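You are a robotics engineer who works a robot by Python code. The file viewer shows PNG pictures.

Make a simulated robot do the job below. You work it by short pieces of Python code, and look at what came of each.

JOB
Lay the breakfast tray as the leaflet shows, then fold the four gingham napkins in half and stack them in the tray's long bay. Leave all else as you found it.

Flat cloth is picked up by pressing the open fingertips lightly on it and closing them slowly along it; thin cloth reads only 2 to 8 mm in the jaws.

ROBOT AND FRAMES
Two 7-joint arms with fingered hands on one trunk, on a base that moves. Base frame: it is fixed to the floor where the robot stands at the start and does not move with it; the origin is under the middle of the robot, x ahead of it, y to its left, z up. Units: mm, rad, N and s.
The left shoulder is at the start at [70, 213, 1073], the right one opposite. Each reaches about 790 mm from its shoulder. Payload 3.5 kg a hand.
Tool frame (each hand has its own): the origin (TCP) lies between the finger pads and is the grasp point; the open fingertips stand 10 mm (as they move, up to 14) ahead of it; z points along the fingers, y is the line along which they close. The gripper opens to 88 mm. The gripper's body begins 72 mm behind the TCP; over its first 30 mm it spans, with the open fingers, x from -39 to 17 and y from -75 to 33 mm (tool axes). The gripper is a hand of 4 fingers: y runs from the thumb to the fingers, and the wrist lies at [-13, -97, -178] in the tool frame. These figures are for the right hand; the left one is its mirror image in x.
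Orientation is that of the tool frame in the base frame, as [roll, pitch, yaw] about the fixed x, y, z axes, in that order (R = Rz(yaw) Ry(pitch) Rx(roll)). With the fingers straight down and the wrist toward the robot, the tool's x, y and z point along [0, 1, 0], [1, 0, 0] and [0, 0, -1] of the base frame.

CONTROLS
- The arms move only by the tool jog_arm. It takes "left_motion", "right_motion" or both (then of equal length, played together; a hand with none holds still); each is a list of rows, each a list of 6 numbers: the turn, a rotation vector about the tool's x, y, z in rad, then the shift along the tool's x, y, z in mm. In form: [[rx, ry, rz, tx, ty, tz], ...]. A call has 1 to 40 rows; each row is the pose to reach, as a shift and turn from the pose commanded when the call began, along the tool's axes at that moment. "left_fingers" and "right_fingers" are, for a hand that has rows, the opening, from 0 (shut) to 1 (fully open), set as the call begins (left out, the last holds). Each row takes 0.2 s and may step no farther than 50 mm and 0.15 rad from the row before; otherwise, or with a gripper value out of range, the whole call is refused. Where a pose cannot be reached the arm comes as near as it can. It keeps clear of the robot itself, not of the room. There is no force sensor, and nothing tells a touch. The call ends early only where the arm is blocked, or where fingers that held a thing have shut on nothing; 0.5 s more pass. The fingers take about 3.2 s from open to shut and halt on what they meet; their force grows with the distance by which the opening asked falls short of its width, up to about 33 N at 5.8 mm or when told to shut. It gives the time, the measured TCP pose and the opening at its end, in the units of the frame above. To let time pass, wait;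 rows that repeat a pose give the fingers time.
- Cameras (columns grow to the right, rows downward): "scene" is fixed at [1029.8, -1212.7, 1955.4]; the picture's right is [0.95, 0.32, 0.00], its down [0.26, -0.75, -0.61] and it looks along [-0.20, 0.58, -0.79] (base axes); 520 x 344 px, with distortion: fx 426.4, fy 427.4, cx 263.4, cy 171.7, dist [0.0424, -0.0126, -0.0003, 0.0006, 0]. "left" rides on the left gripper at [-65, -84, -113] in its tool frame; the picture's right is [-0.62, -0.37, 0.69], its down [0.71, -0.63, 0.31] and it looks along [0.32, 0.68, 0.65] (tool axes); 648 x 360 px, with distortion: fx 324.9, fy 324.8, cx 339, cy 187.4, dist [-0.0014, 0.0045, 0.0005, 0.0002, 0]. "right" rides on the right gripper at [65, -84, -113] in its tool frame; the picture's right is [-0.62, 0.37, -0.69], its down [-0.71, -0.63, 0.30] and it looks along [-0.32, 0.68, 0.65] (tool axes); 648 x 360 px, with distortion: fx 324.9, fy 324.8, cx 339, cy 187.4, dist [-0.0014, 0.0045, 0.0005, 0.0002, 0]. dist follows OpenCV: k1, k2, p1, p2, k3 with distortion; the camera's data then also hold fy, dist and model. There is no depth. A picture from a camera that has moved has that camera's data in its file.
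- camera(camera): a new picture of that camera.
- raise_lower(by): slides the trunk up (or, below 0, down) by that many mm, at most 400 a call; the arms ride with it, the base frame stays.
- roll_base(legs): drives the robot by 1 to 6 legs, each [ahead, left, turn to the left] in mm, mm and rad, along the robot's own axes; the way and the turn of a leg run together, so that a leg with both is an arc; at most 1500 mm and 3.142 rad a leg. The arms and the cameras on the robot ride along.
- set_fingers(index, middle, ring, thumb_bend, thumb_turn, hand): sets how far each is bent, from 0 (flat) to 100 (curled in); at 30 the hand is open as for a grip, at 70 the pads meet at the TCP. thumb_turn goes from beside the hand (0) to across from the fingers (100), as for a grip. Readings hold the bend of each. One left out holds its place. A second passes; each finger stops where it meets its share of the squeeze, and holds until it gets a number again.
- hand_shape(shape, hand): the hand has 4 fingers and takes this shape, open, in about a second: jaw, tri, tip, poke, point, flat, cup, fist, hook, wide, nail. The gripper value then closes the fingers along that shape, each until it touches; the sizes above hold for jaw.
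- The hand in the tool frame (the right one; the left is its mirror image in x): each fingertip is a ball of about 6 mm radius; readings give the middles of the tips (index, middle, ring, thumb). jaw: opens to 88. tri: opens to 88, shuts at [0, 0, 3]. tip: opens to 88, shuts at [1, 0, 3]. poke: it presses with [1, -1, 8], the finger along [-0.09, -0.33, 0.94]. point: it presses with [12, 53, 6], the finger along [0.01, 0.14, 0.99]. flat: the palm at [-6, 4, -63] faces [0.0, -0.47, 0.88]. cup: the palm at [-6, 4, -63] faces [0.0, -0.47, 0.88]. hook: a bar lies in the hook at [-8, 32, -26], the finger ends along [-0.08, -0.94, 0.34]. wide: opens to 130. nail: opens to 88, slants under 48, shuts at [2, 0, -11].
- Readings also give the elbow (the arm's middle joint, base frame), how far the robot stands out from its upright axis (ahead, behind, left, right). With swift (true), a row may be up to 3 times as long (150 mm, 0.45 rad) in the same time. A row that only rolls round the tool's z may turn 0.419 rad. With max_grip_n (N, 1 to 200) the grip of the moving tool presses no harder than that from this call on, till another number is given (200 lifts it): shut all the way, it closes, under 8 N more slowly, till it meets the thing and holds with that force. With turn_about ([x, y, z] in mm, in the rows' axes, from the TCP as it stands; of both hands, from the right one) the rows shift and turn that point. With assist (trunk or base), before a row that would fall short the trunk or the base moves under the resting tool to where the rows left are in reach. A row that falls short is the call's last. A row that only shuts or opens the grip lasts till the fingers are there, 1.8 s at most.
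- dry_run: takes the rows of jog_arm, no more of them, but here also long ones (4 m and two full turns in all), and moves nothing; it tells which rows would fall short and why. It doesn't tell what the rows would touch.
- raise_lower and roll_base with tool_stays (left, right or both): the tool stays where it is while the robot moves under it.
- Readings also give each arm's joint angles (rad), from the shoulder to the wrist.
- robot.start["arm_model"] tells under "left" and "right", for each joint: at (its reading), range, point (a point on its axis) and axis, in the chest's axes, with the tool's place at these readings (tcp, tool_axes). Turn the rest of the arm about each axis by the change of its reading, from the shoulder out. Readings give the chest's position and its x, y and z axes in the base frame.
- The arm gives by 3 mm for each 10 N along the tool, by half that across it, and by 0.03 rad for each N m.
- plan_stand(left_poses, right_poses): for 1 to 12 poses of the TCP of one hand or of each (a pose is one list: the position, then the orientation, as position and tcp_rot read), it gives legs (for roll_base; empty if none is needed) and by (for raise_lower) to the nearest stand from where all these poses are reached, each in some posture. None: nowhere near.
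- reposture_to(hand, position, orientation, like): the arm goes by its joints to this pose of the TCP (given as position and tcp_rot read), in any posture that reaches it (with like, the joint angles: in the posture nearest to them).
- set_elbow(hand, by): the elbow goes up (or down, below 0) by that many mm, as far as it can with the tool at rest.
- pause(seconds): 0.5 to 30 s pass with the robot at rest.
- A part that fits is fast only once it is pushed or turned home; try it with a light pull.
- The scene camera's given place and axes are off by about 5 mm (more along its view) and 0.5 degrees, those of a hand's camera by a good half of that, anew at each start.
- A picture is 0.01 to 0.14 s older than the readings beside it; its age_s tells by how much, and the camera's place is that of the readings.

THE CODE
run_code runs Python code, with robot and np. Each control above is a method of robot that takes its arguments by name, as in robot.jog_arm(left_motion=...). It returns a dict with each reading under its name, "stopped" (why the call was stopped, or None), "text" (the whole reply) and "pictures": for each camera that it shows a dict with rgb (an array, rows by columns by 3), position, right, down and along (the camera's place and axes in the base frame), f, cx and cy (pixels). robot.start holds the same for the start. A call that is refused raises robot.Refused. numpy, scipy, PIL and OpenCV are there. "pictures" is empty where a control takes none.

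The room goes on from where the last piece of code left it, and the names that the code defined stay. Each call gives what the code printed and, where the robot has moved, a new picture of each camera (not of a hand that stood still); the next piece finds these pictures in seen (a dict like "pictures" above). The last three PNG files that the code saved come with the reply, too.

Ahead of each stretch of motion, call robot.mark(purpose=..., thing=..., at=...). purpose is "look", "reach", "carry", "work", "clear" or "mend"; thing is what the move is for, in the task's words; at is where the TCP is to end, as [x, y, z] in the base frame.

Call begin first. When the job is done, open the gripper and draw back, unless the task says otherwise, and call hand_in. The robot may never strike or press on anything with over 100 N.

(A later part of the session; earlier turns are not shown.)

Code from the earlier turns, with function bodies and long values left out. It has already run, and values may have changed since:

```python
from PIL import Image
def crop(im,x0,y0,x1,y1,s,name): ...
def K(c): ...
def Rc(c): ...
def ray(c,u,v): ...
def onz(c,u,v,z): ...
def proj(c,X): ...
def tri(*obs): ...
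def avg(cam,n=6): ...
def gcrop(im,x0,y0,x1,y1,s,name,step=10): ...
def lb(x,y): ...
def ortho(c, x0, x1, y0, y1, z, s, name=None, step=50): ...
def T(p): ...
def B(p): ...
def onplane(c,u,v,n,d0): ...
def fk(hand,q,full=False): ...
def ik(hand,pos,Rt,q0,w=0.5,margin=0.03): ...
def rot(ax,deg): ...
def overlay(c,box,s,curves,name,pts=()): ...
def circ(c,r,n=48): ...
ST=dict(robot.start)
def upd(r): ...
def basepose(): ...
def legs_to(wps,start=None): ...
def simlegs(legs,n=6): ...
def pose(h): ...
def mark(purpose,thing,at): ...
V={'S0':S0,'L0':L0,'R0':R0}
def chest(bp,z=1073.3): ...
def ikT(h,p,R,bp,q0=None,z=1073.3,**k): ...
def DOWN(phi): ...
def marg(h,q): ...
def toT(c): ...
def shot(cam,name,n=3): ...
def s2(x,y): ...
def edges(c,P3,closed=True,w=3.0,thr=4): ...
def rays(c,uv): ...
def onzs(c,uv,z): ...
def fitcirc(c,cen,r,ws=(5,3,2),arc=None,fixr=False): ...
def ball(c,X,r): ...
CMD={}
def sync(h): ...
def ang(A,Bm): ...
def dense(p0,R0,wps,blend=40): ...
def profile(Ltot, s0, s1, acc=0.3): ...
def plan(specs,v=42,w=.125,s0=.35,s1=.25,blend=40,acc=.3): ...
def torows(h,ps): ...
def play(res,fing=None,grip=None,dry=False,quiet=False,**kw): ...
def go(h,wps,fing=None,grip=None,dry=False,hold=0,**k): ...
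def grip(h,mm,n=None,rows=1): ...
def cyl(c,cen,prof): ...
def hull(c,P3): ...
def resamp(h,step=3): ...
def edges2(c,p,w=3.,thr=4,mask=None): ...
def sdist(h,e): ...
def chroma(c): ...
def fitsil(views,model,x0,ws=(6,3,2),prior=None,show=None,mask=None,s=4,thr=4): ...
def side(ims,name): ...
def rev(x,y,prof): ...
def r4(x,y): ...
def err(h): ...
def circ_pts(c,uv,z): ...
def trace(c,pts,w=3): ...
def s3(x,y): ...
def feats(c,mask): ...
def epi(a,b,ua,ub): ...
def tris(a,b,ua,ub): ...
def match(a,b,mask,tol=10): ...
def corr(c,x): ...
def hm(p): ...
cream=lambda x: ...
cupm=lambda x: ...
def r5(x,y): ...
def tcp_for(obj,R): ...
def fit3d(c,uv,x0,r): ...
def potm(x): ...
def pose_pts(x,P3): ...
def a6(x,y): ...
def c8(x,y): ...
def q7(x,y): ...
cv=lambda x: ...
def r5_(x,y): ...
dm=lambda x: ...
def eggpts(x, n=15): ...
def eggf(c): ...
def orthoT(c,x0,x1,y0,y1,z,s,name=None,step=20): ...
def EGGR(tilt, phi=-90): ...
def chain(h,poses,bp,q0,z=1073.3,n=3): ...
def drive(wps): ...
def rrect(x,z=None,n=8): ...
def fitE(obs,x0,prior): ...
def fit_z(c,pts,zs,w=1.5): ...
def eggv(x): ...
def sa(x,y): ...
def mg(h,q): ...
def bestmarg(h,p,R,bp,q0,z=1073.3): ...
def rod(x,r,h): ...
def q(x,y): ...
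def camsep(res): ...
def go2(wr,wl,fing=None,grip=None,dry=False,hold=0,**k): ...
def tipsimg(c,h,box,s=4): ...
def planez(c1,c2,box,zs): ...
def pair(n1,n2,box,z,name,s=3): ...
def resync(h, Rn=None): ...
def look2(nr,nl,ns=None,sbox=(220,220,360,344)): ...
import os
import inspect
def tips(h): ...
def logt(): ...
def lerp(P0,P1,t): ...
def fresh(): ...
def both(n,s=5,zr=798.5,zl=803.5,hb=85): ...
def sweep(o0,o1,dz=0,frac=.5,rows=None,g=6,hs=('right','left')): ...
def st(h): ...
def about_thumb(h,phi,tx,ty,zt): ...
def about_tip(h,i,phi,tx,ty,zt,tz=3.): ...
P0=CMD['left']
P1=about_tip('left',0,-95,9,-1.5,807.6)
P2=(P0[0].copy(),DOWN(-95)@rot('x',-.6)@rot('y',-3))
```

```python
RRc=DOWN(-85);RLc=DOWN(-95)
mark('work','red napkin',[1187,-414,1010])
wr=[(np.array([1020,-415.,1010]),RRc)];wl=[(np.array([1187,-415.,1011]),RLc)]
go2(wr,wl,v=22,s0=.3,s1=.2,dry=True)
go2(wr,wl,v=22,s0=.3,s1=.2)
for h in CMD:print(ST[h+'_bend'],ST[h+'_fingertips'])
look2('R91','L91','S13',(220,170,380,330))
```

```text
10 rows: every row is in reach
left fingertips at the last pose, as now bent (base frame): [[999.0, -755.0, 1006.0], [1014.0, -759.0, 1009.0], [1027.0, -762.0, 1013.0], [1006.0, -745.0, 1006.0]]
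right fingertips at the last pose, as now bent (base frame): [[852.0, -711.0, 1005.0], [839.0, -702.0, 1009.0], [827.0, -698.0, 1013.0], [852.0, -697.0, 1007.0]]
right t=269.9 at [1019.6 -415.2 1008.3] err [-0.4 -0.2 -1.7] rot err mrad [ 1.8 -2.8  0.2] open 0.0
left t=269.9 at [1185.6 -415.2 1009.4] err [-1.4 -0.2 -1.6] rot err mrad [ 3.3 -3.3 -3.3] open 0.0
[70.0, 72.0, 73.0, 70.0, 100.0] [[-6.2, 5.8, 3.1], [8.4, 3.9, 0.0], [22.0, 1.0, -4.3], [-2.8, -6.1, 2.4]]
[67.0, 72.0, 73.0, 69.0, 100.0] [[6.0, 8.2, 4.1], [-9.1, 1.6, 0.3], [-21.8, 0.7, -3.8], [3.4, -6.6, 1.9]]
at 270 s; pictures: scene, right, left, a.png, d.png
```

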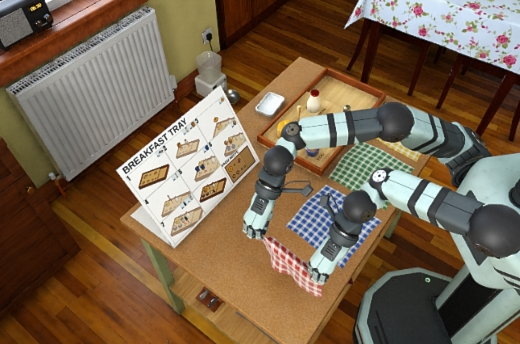

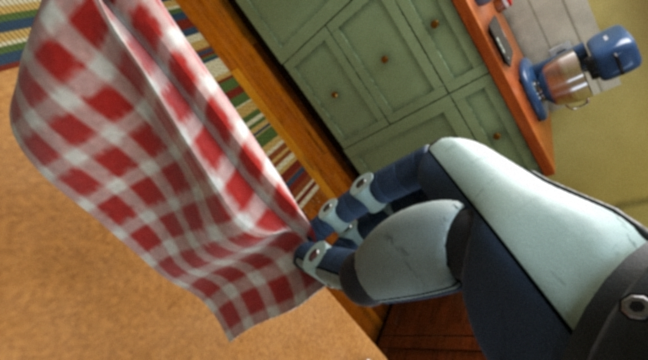

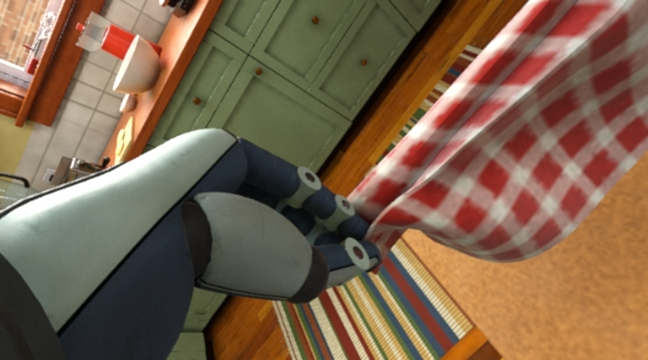

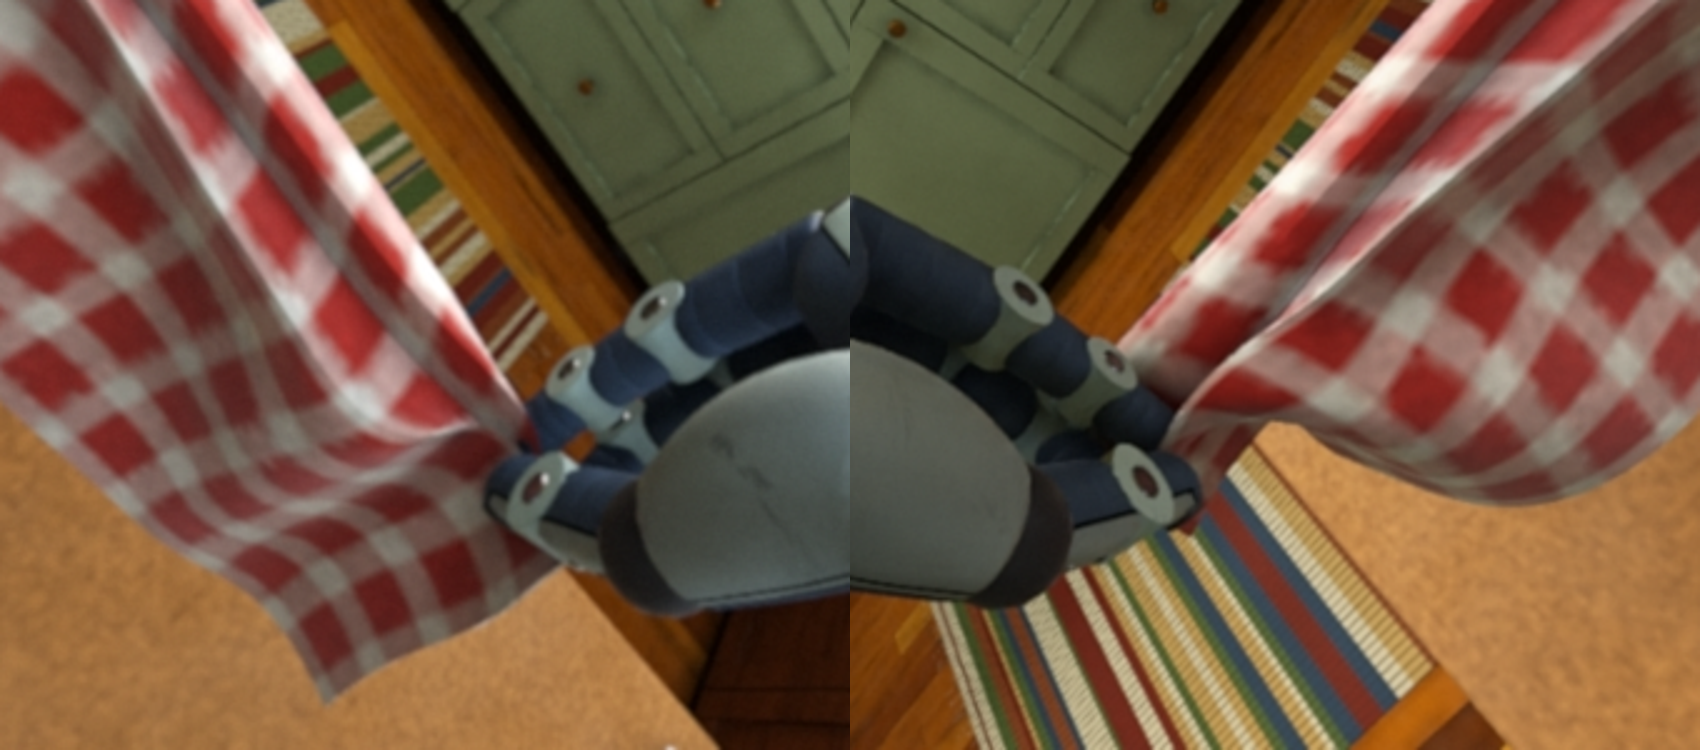

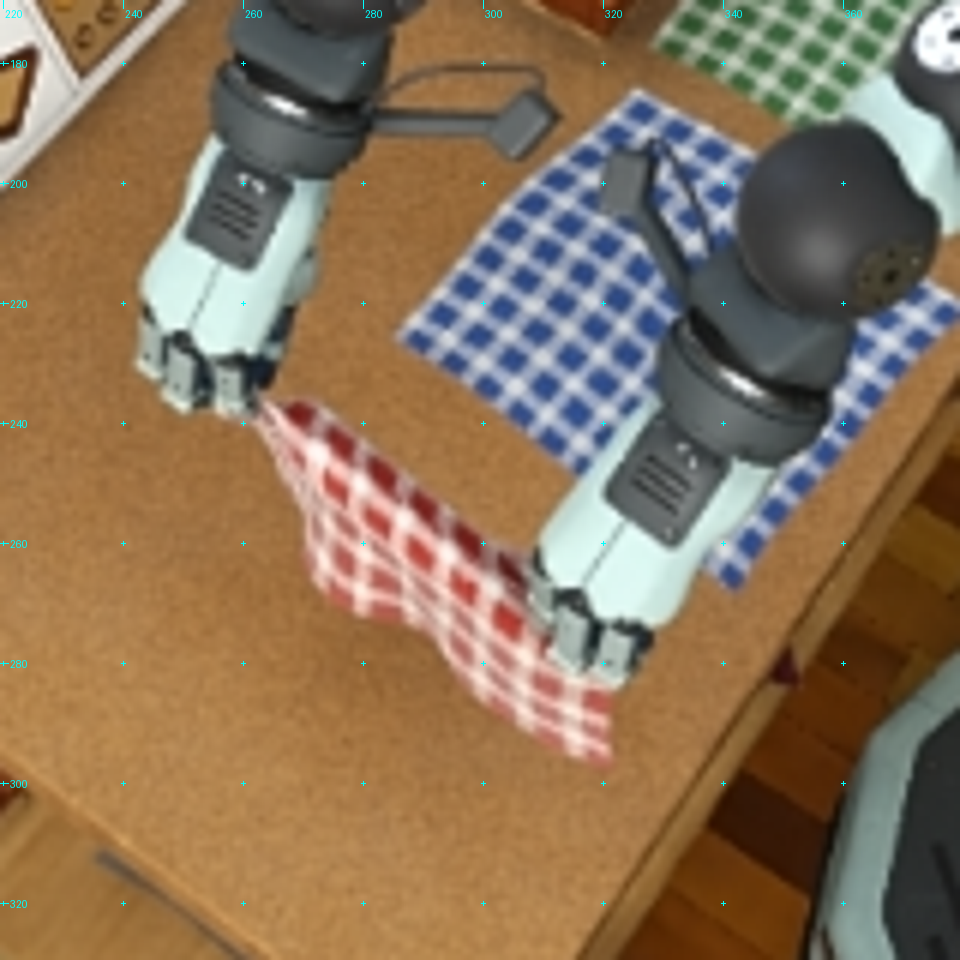

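```python
go2([(np.array([1016.5,-415.,1010]),RRc)],[(np.array([1190.5,-415.,1011]),RLc)],v=2,s0=.8,s1=.8)
for h in CMD:print(ST[h+'_bend'],ST[h+'_fingertips'])
look2('R92','L92','S14',(230,200,350,320))
```

```text
right t=271.3 at [1016.6 -415.1 1008.6] err [ 0.1 -0.1 -1.4] rot err mrad [ 0.9 -2.9  0.2] open 0.0
left t=271.3 at [1189.1 -415.5 1009.6] err [-1.4 -0.5 -1.4] rot err mrad [ 1.4 -2.1 -3.3] open 0.0
[70.0, 71.0, 73.0, 70.0, 100.0] [[-6.2, 5.8, 3.1], [8.4, 3.6, 0.7], [22.0, 1.0, -4.3], [-2.8, -6.1, 2.4]]
[67.0, 72.0, 73.0, 69.0, 100.0] [[6.0, 8.2, 4.1], [-9.1, 1.6, 0.3], [-21.8, 0.7, -3.8], [3.4, -6.6, 1.9]]
at 273 s; pictures: scene, right, left, a.png, d.png
```

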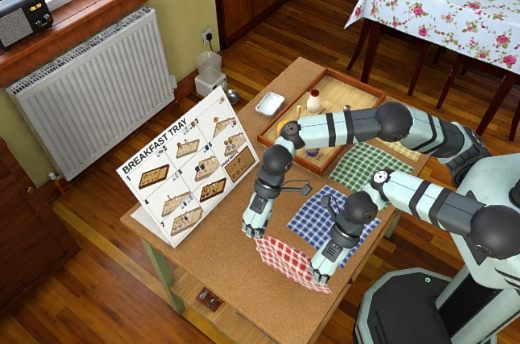

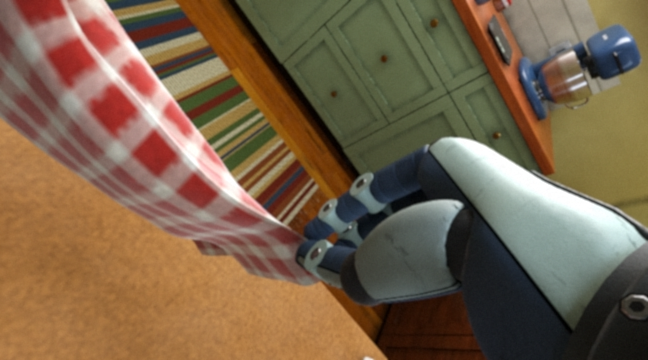

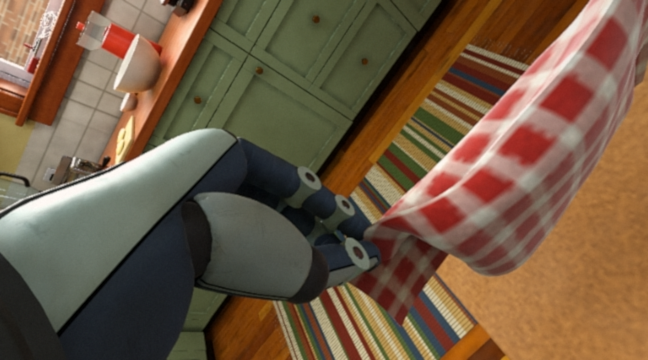

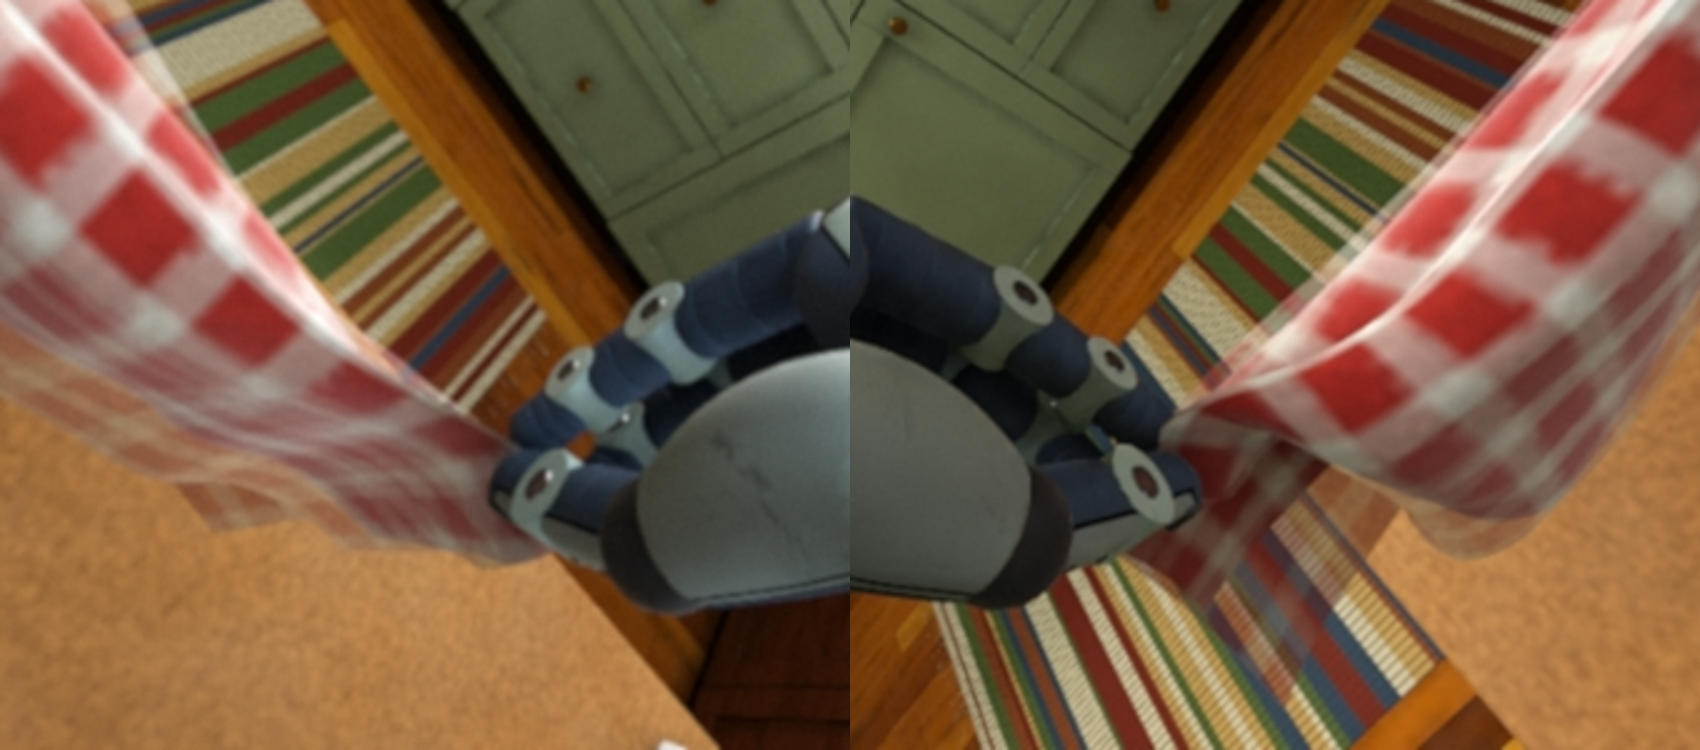

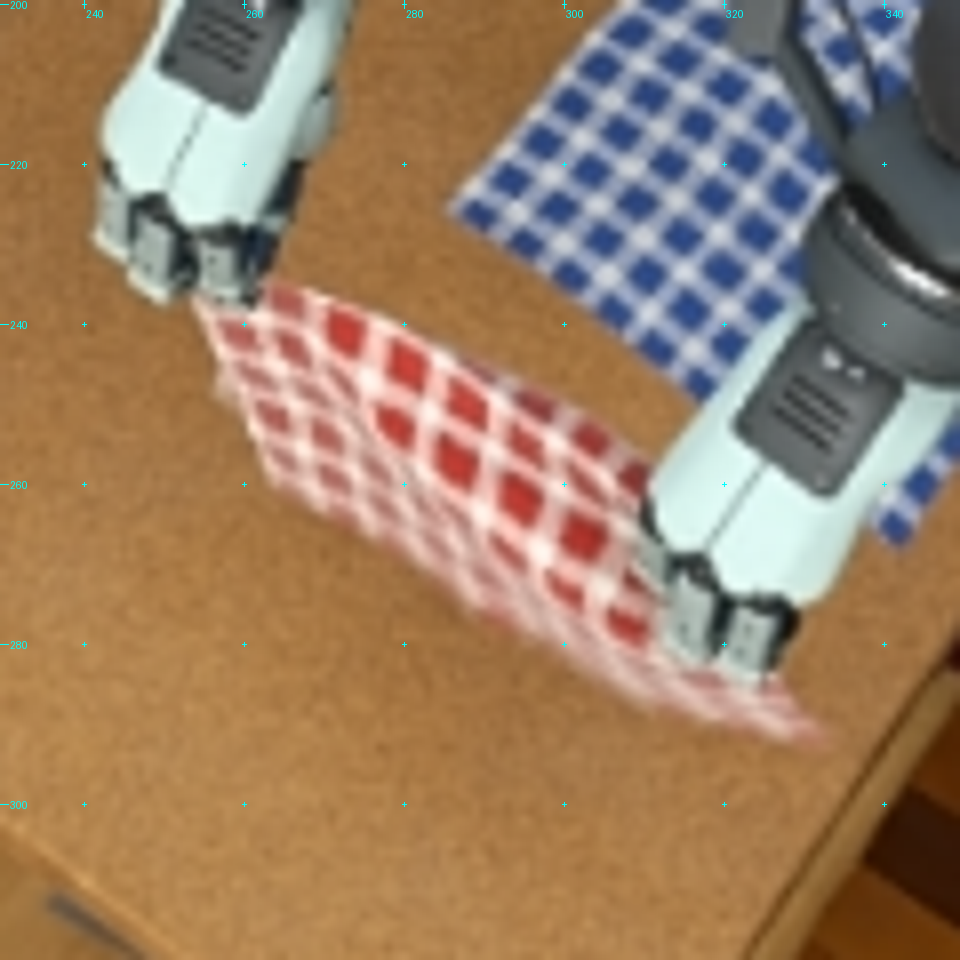

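```python
upd(robot.pause(seconds=3))
def look1(n,sbox=None):
    cr=shot('right','R%d'%n,1);cl=shot('left','L%d'%n,1)
    side([Image.fromarray(cr['rgb'][:,:440]).resize((880,720),Image.BICUBIC),Image.fromarray(cl['rgb'][:,208:]).resize((880,720),Image.BICUBIC)],'a.png')
    if sbox: S=shot('scene','S%d'%n,1);gcrop(S['rgb'],*sbox,max(1,1000//(sbox[2]-sbox[0])),'d.png',20)
look1(93,(230,200,350,320))
for h in CMD:print(ST[h+'_bend'],ST[h+'_fingertips'])
```

```text
[70.0, 72.0, 73.0, 70.0, 100.0] [[-6.2, 5.8, 3.1], [9.2, 3.1, -0.4], [22.0, 1.0, -4.3], [-2.8, -6.1, 2.4]]
[67.0, 73.0, 73.0, 72.0, 100.0] [[6.2, 7.3, 4.7], [-9.6, -0.3, -0.3], [-21.8, 0.7, -3.8], [2.9, -5.7, 2.4]]
at 277 s; pictures: scene, a.png, d.png
```

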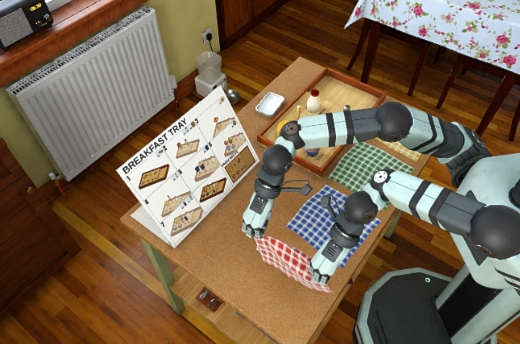

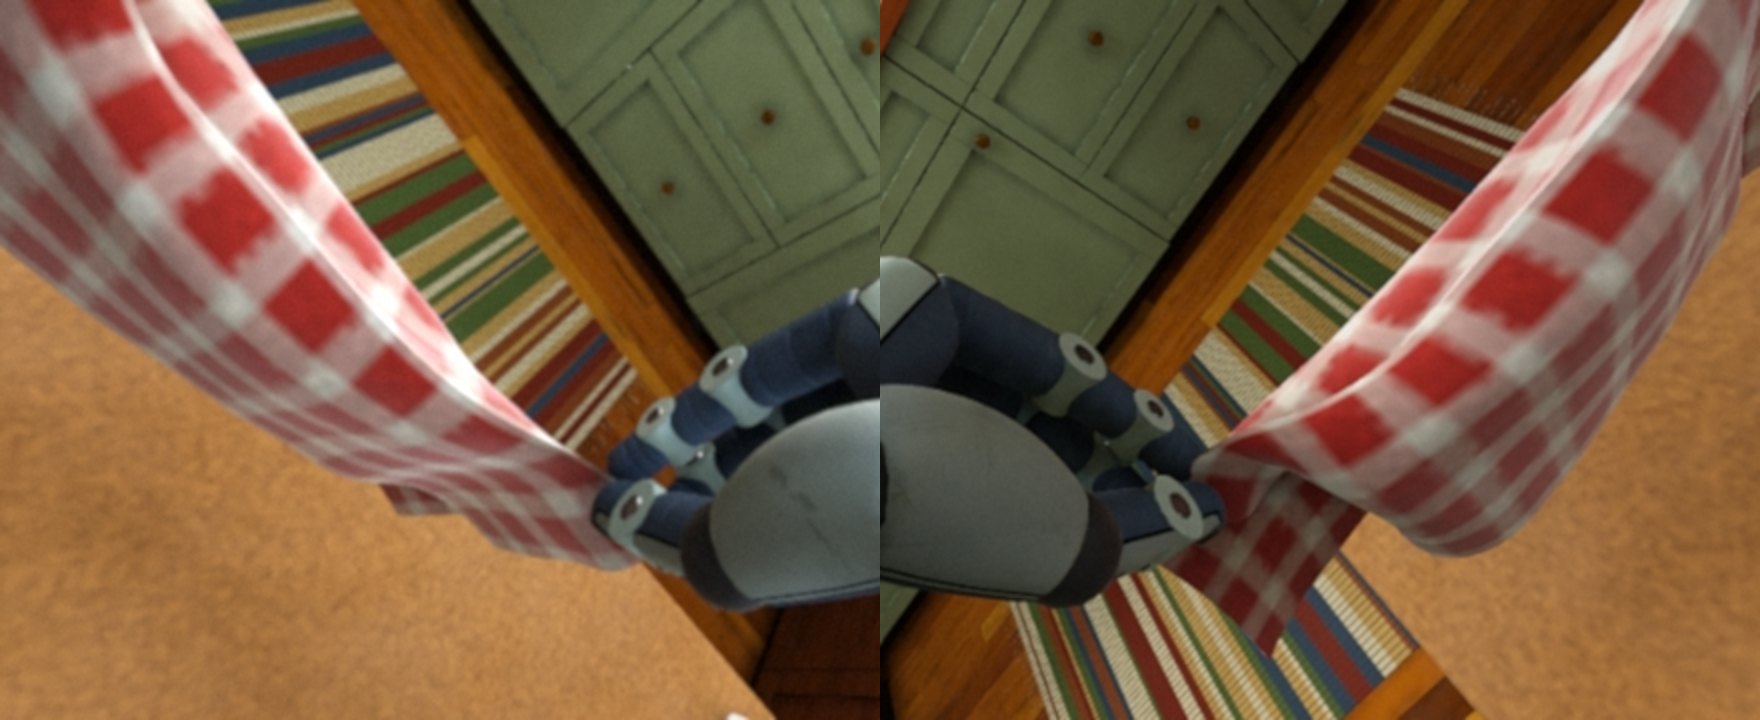

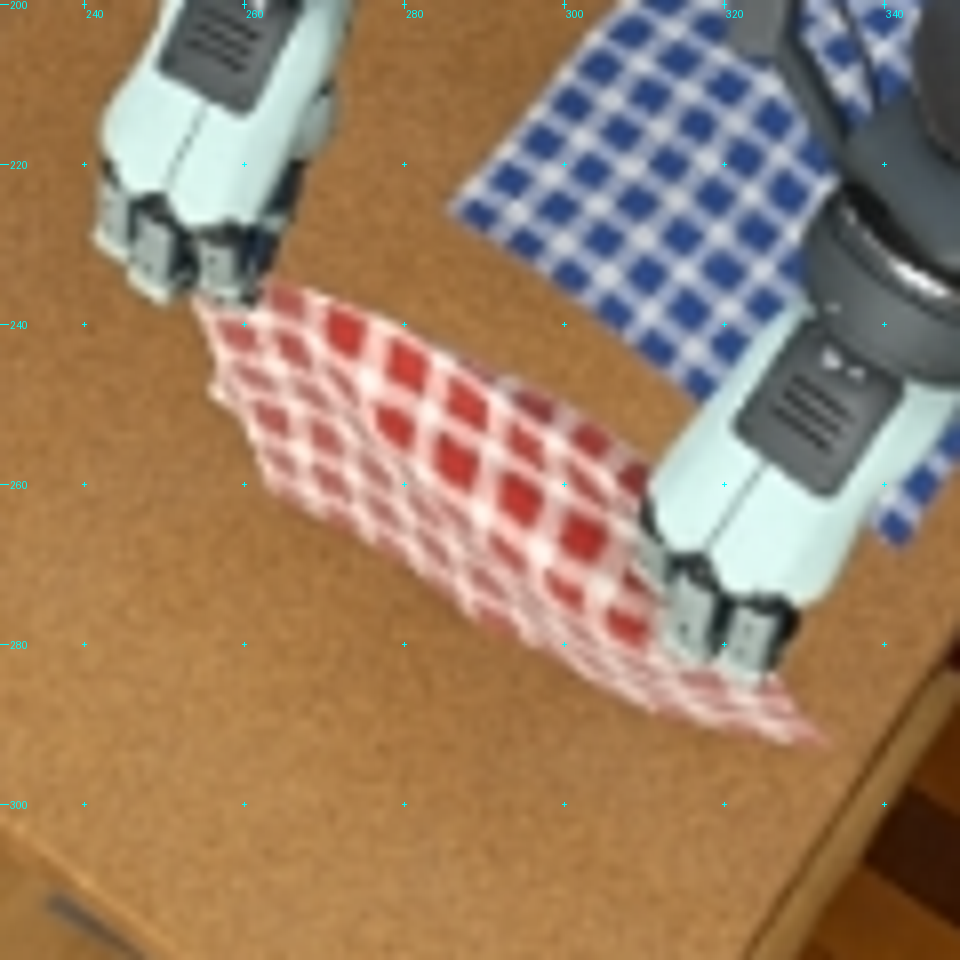

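```python
def enh(rgb,box,s):
    x=rgb[box[1]:box[3],box[0]:box[2]].astype(float)/255
    return Image.fromarray((x**.6*255).astype(np.uint8)).resize(((box[2]-box[0])*s,(box[3]-box[1])*s),Image.BICUBIC)
side([enh(V['R91']['rgb'],(240,190,380,310),6),enh(V['R93']['rgb'],(240,190,380,310),6)],'a.png')
side([enh(V['L91']['rgb'],(310,180,450,300),6),enh(V['L93']['rgb'],(310,180,450,300),6)],'b.png')
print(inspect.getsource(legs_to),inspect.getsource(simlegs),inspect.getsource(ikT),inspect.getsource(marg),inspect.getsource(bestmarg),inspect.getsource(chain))
print(basepose())
```

```text
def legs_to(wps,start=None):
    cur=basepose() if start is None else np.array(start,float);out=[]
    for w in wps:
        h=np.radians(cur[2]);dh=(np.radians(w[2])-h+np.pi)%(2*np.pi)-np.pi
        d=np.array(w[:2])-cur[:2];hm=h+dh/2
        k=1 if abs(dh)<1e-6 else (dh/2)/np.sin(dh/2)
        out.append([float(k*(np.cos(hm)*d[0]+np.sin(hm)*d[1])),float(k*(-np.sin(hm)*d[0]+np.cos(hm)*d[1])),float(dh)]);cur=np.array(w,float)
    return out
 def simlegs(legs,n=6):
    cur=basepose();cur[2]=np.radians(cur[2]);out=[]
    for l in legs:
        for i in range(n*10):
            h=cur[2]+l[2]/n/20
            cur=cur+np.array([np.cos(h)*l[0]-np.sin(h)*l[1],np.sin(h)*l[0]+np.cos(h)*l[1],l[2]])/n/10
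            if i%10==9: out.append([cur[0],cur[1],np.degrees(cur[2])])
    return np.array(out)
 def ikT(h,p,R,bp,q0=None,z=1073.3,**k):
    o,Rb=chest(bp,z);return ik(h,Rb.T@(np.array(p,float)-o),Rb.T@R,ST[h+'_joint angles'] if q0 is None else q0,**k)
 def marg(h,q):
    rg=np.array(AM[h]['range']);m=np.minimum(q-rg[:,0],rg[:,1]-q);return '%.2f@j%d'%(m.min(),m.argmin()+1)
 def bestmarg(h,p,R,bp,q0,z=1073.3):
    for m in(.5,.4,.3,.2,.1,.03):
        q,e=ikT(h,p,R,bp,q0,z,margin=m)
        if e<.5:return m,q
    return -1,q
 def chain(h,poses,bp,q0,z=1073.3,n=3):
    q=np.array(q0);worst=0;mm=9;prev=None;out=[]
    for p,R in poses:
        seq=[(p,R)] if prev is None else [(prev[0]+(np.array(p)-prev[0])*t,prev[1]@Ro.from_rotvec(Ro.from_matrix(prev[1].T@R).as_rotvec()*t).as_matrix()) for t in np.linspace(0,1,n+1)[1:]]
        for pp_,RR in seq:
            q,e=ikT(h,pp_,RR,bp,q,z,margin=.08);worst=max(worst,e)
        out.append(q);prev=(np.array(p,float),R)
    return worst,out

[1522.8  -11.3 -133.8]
at 277 s; pictures: a.png, b.png
```

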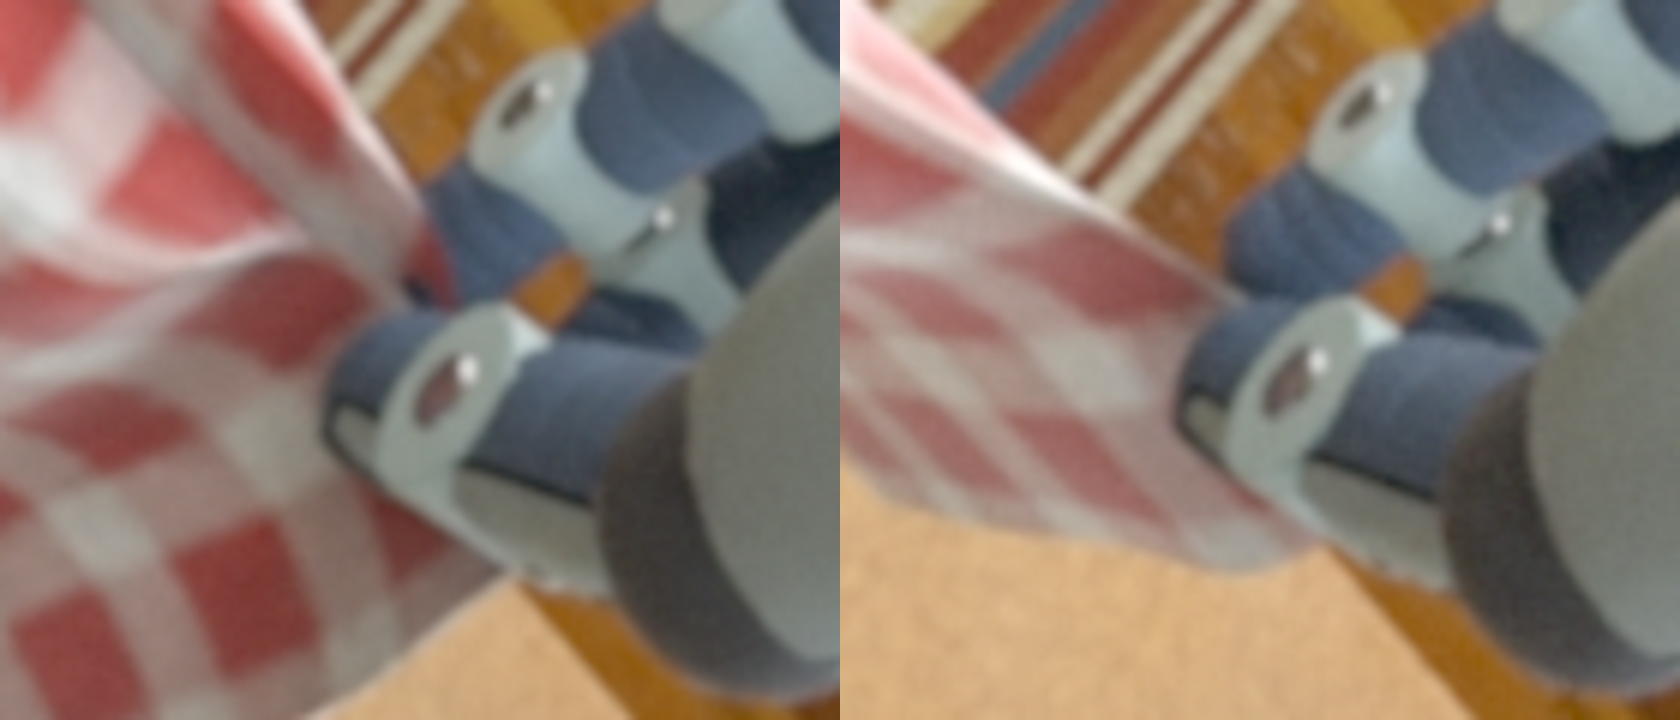

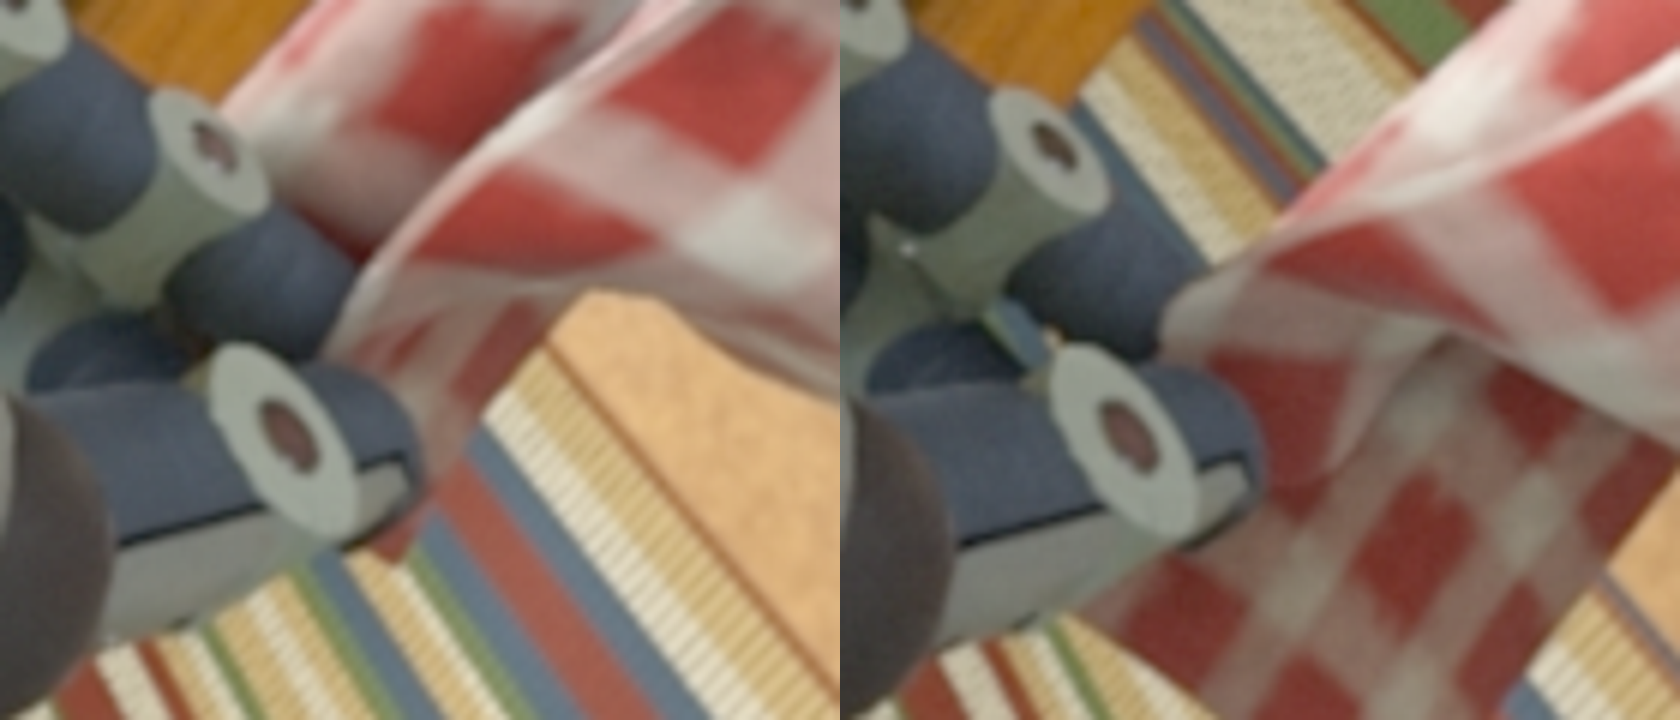

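```python
RRc=DOWN(-85);RLc=DOWN(-95)
def standtest(bp):
    out=[]
    for h,a,R in(('right',765,RRc),('left',939,RLc)):
        q=ST[h+'_joint angles'];ms=[]
        for b,z in((295,1010),(295,925),(360,860),(412,830),(412,950)):
            m,q=bestmarg(h,[a,b,z],R,bp,q);ms.append(m)
        out.append(ms)
    return out
for bp in[(1272,780,-133.8),(1250,780,-133.8),(1220,780,-133.8),(1190,780,-133.8),(1300,770,-133.8),(1330,760,-133.8)]:
    print(bp,standtest(bp))
```

```text
(1272, 780, -133.8) [[-1, 0.3, 0.5, 0.5, 0.5], [0.2, 0.3, 0.2, 0.1, 0.1]]
(1250, 780, -133.8) [[0.3, 0.3, 0.5, 0.5, 0.5], [0.3, 0.3, 0.2, 0.1, 0.2]]
(1220, 780, -133.8) [[0.3, 0.4, 0.5, 0.5, 0.5], [0.3, 0.4, 0.3, 0.2, 0.2]]
(1190, 780, -133.8) [[0.3, 0.4, 0.5, 0.5, 0.5], [0.3, 0.4, 0.3, 0.2, 0.3]]
(1300, 770, -133.8) [[-1, -1, 0.5, 0.5, 0.5], [0.1, 0.2, 0.1, 0.03, 0.03]]
(1330, 760, -133.8) [[-1, -1, 0.5, 0.5, 0.5], [0.03, 0.1, 0.03, -1, -1]]
at 277 s; pictures: none, as the robot has not moved
```

```python
hd=basepose()[2]
wp=[(1545,520,hd),(1440,725,hd),(1222,788,hd)]
S_=simlegs(legs_to(wp),10);print(np.hypot(np.maximum(S_[:,0]-1242,0),np.maximum(S_[:,1]-478,0)).min())
mark('carry','red napkin',[886,384,1011])
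drive(wp)
for h in CMD:print(pose(h)[0],ST[h+'_bend'],ST[h+'_fingertips'])
look1(94,(270,30,450,190))
```

```text
283.00316835008175
t 283.6 base [1222.9  784.4 -133.8] {'left': (array([-5.2,  4.1, -2.3]), np.float64(0.007)), 'right': (array([-5.3,  4.1, -2.6]), np.float64(0.003))}
[ 885.9  384.5 1008.7] [70.0, 72.0, 73.0, 70.0, 100.0] [[-6.2, 5.8, 3.1], [9.2, 3.1, -0.4], [22.0, 1.0, -4.3], [-2.8, -6.1, 2.4]]
[ 711.8  384.3 1007.4] [67.0, 73.0, 73.0, 72.0, 100.0] [[6.2, 7.3, 4.7], [-9.6, -0.3, -0.3], [-21.8, 0.7, -3.8], [2.9, -5.7, 2.4]]
at 284 s; pictures: scene, right, left, a.png, d.png
```

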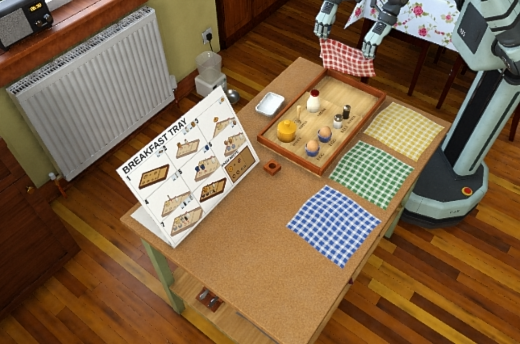

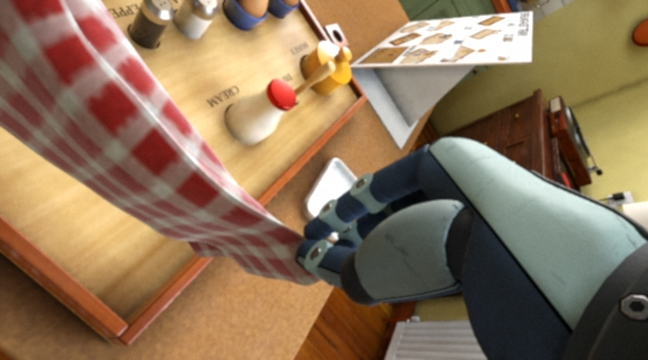

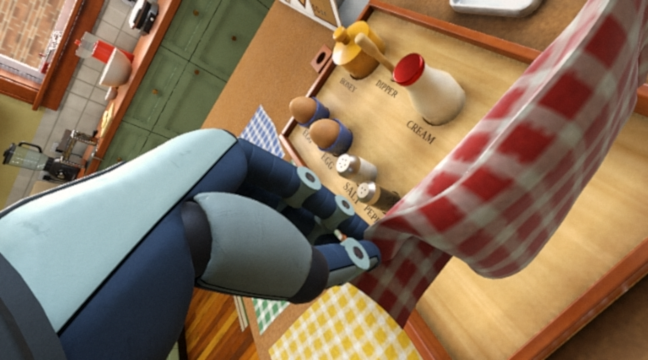

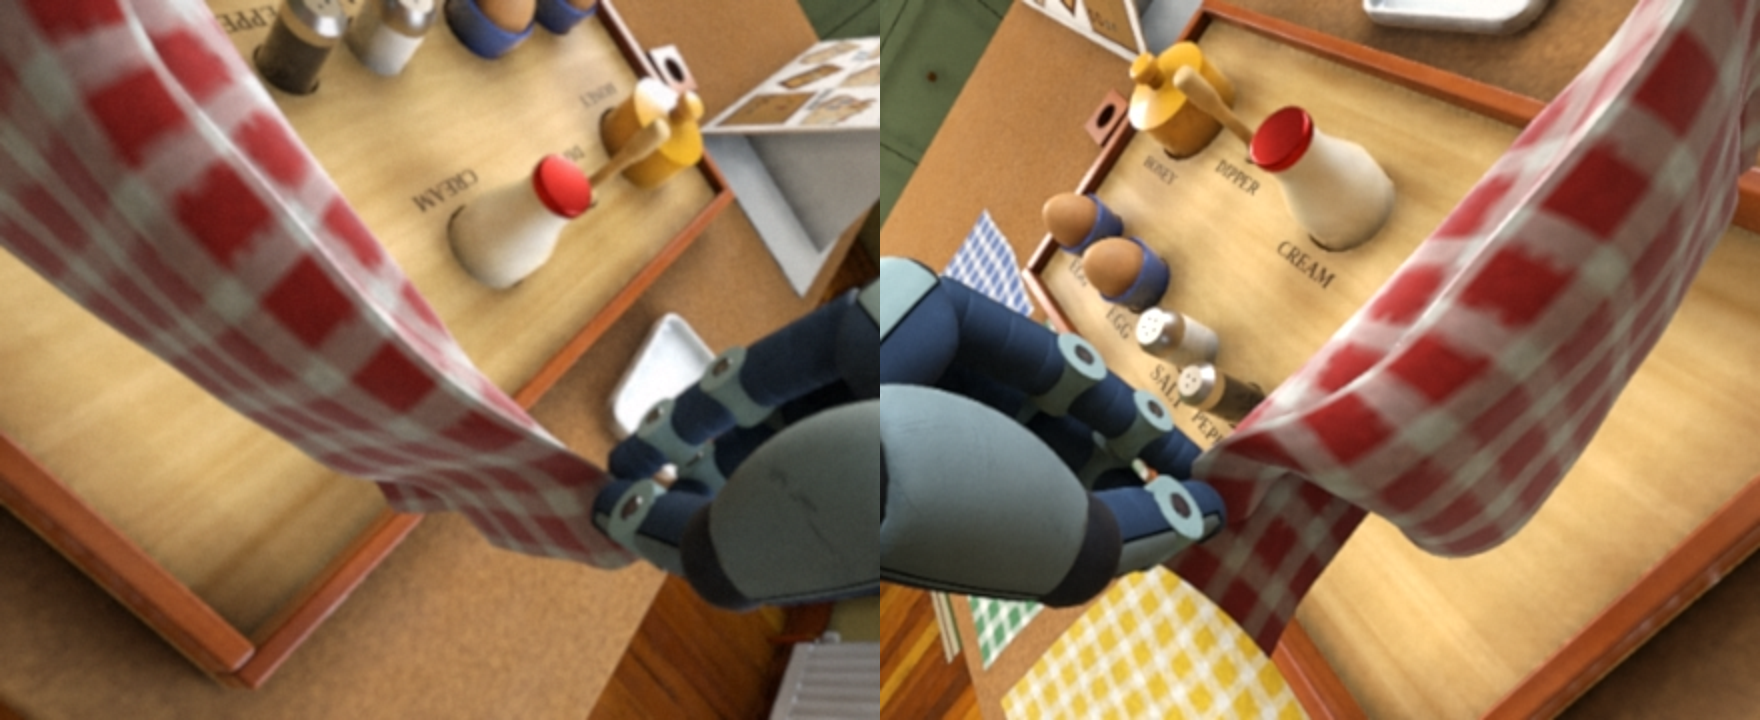

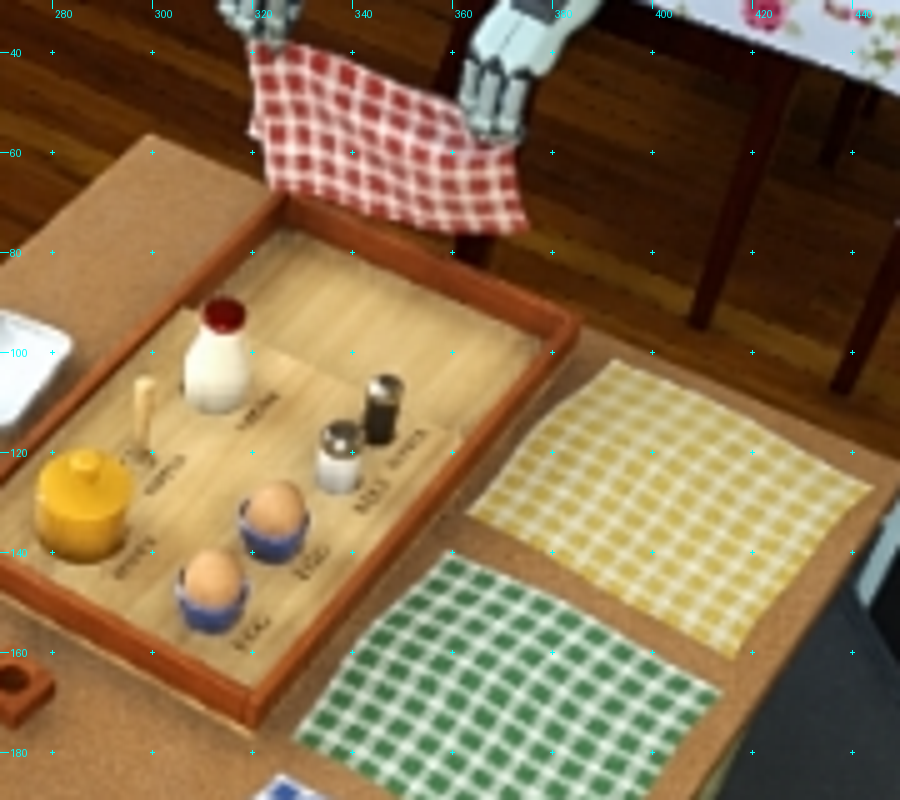

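```python
def resync2():
    for h,e in(('right',[-.2,0,-1.4]),('left',[-1.2,0,-1.4])):
        CMD[h]=(pose(h)[0]-np.array(e),CMD[h][1])
resync2()
orthoT(V['R94'],680,1010,180,480,837,2.6,'t1.png',20);orthoT(V['L94'],680,1010,180,480,837,2.6,'t2.png',20);side([Image.open('t1.png'),Image.open('t2.png')],'a.png')
orthoT(V['S94'],680,1010,180,480,839,2.6,'b.png',20)
os.remove('t1.png');os.remove('t2.png')
```

```text
at 284 s; pictures: a.png, b.png
```

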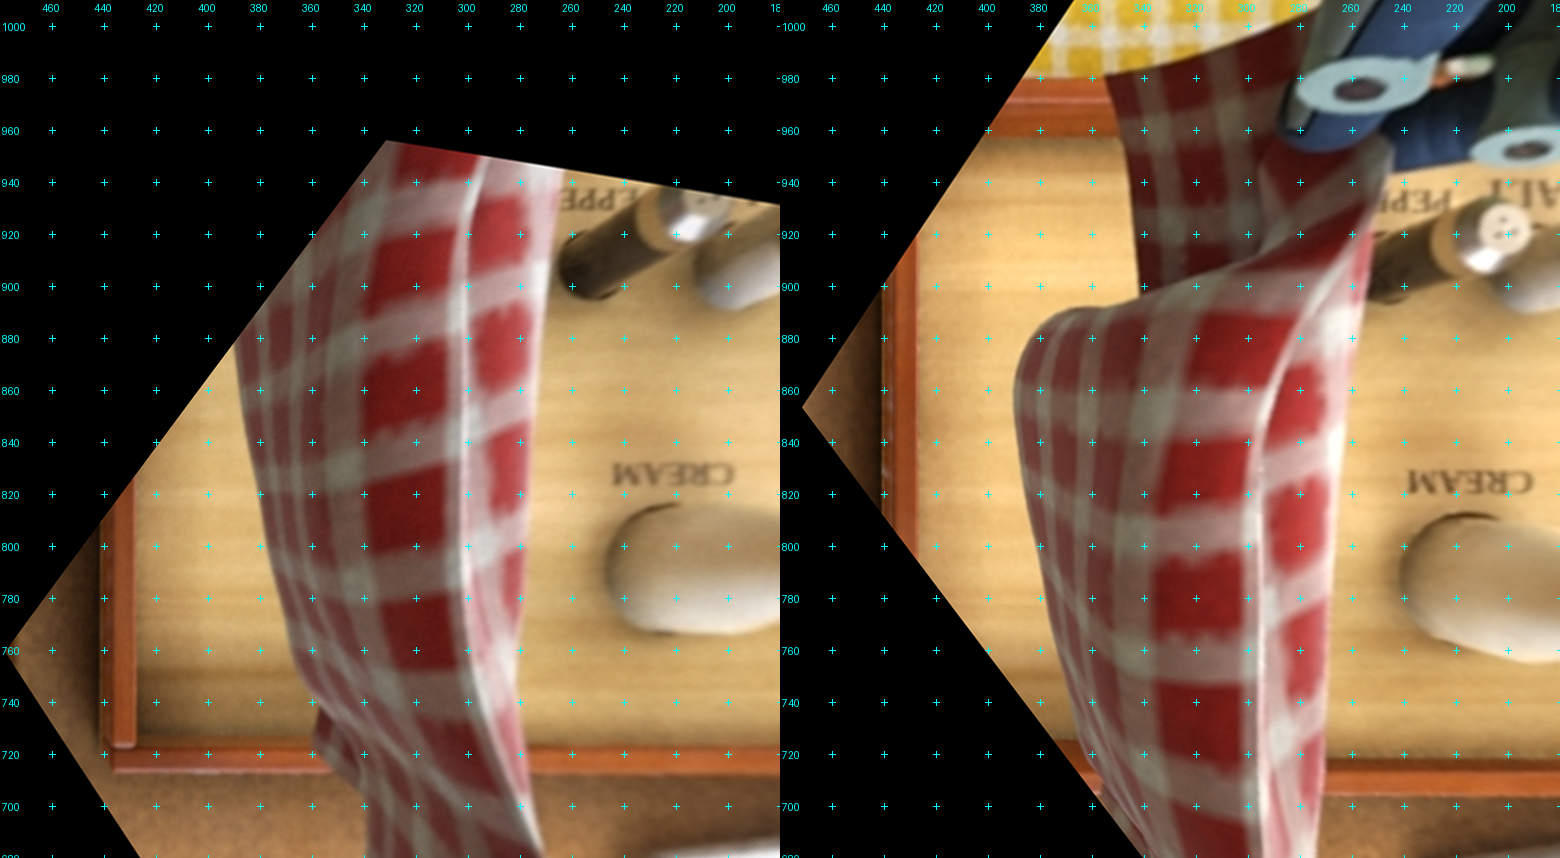

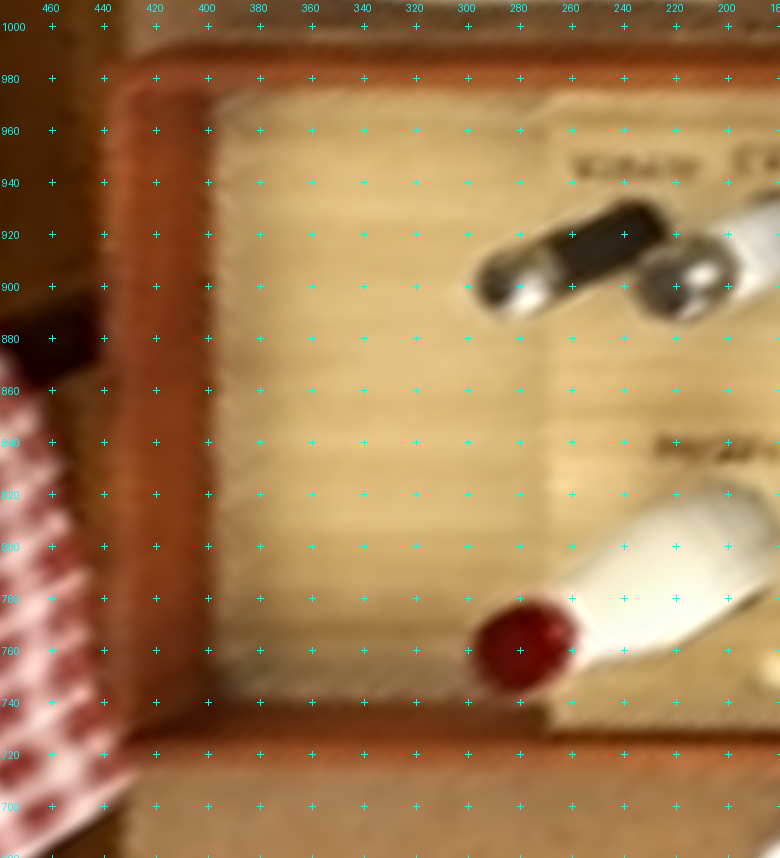

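```python
gcrop(V['S94']['rgb'],305,25,385,85,12,'a.png',10)
gcrop(V['L94']['rgb'],330,0,648,360,3,'b.png',20)
gcrop(V['R94']['rgb'],0,0,340,320,3,'c.png',20)
```

```text
at 284 s; pictures: a.png, b.png, c.png
```

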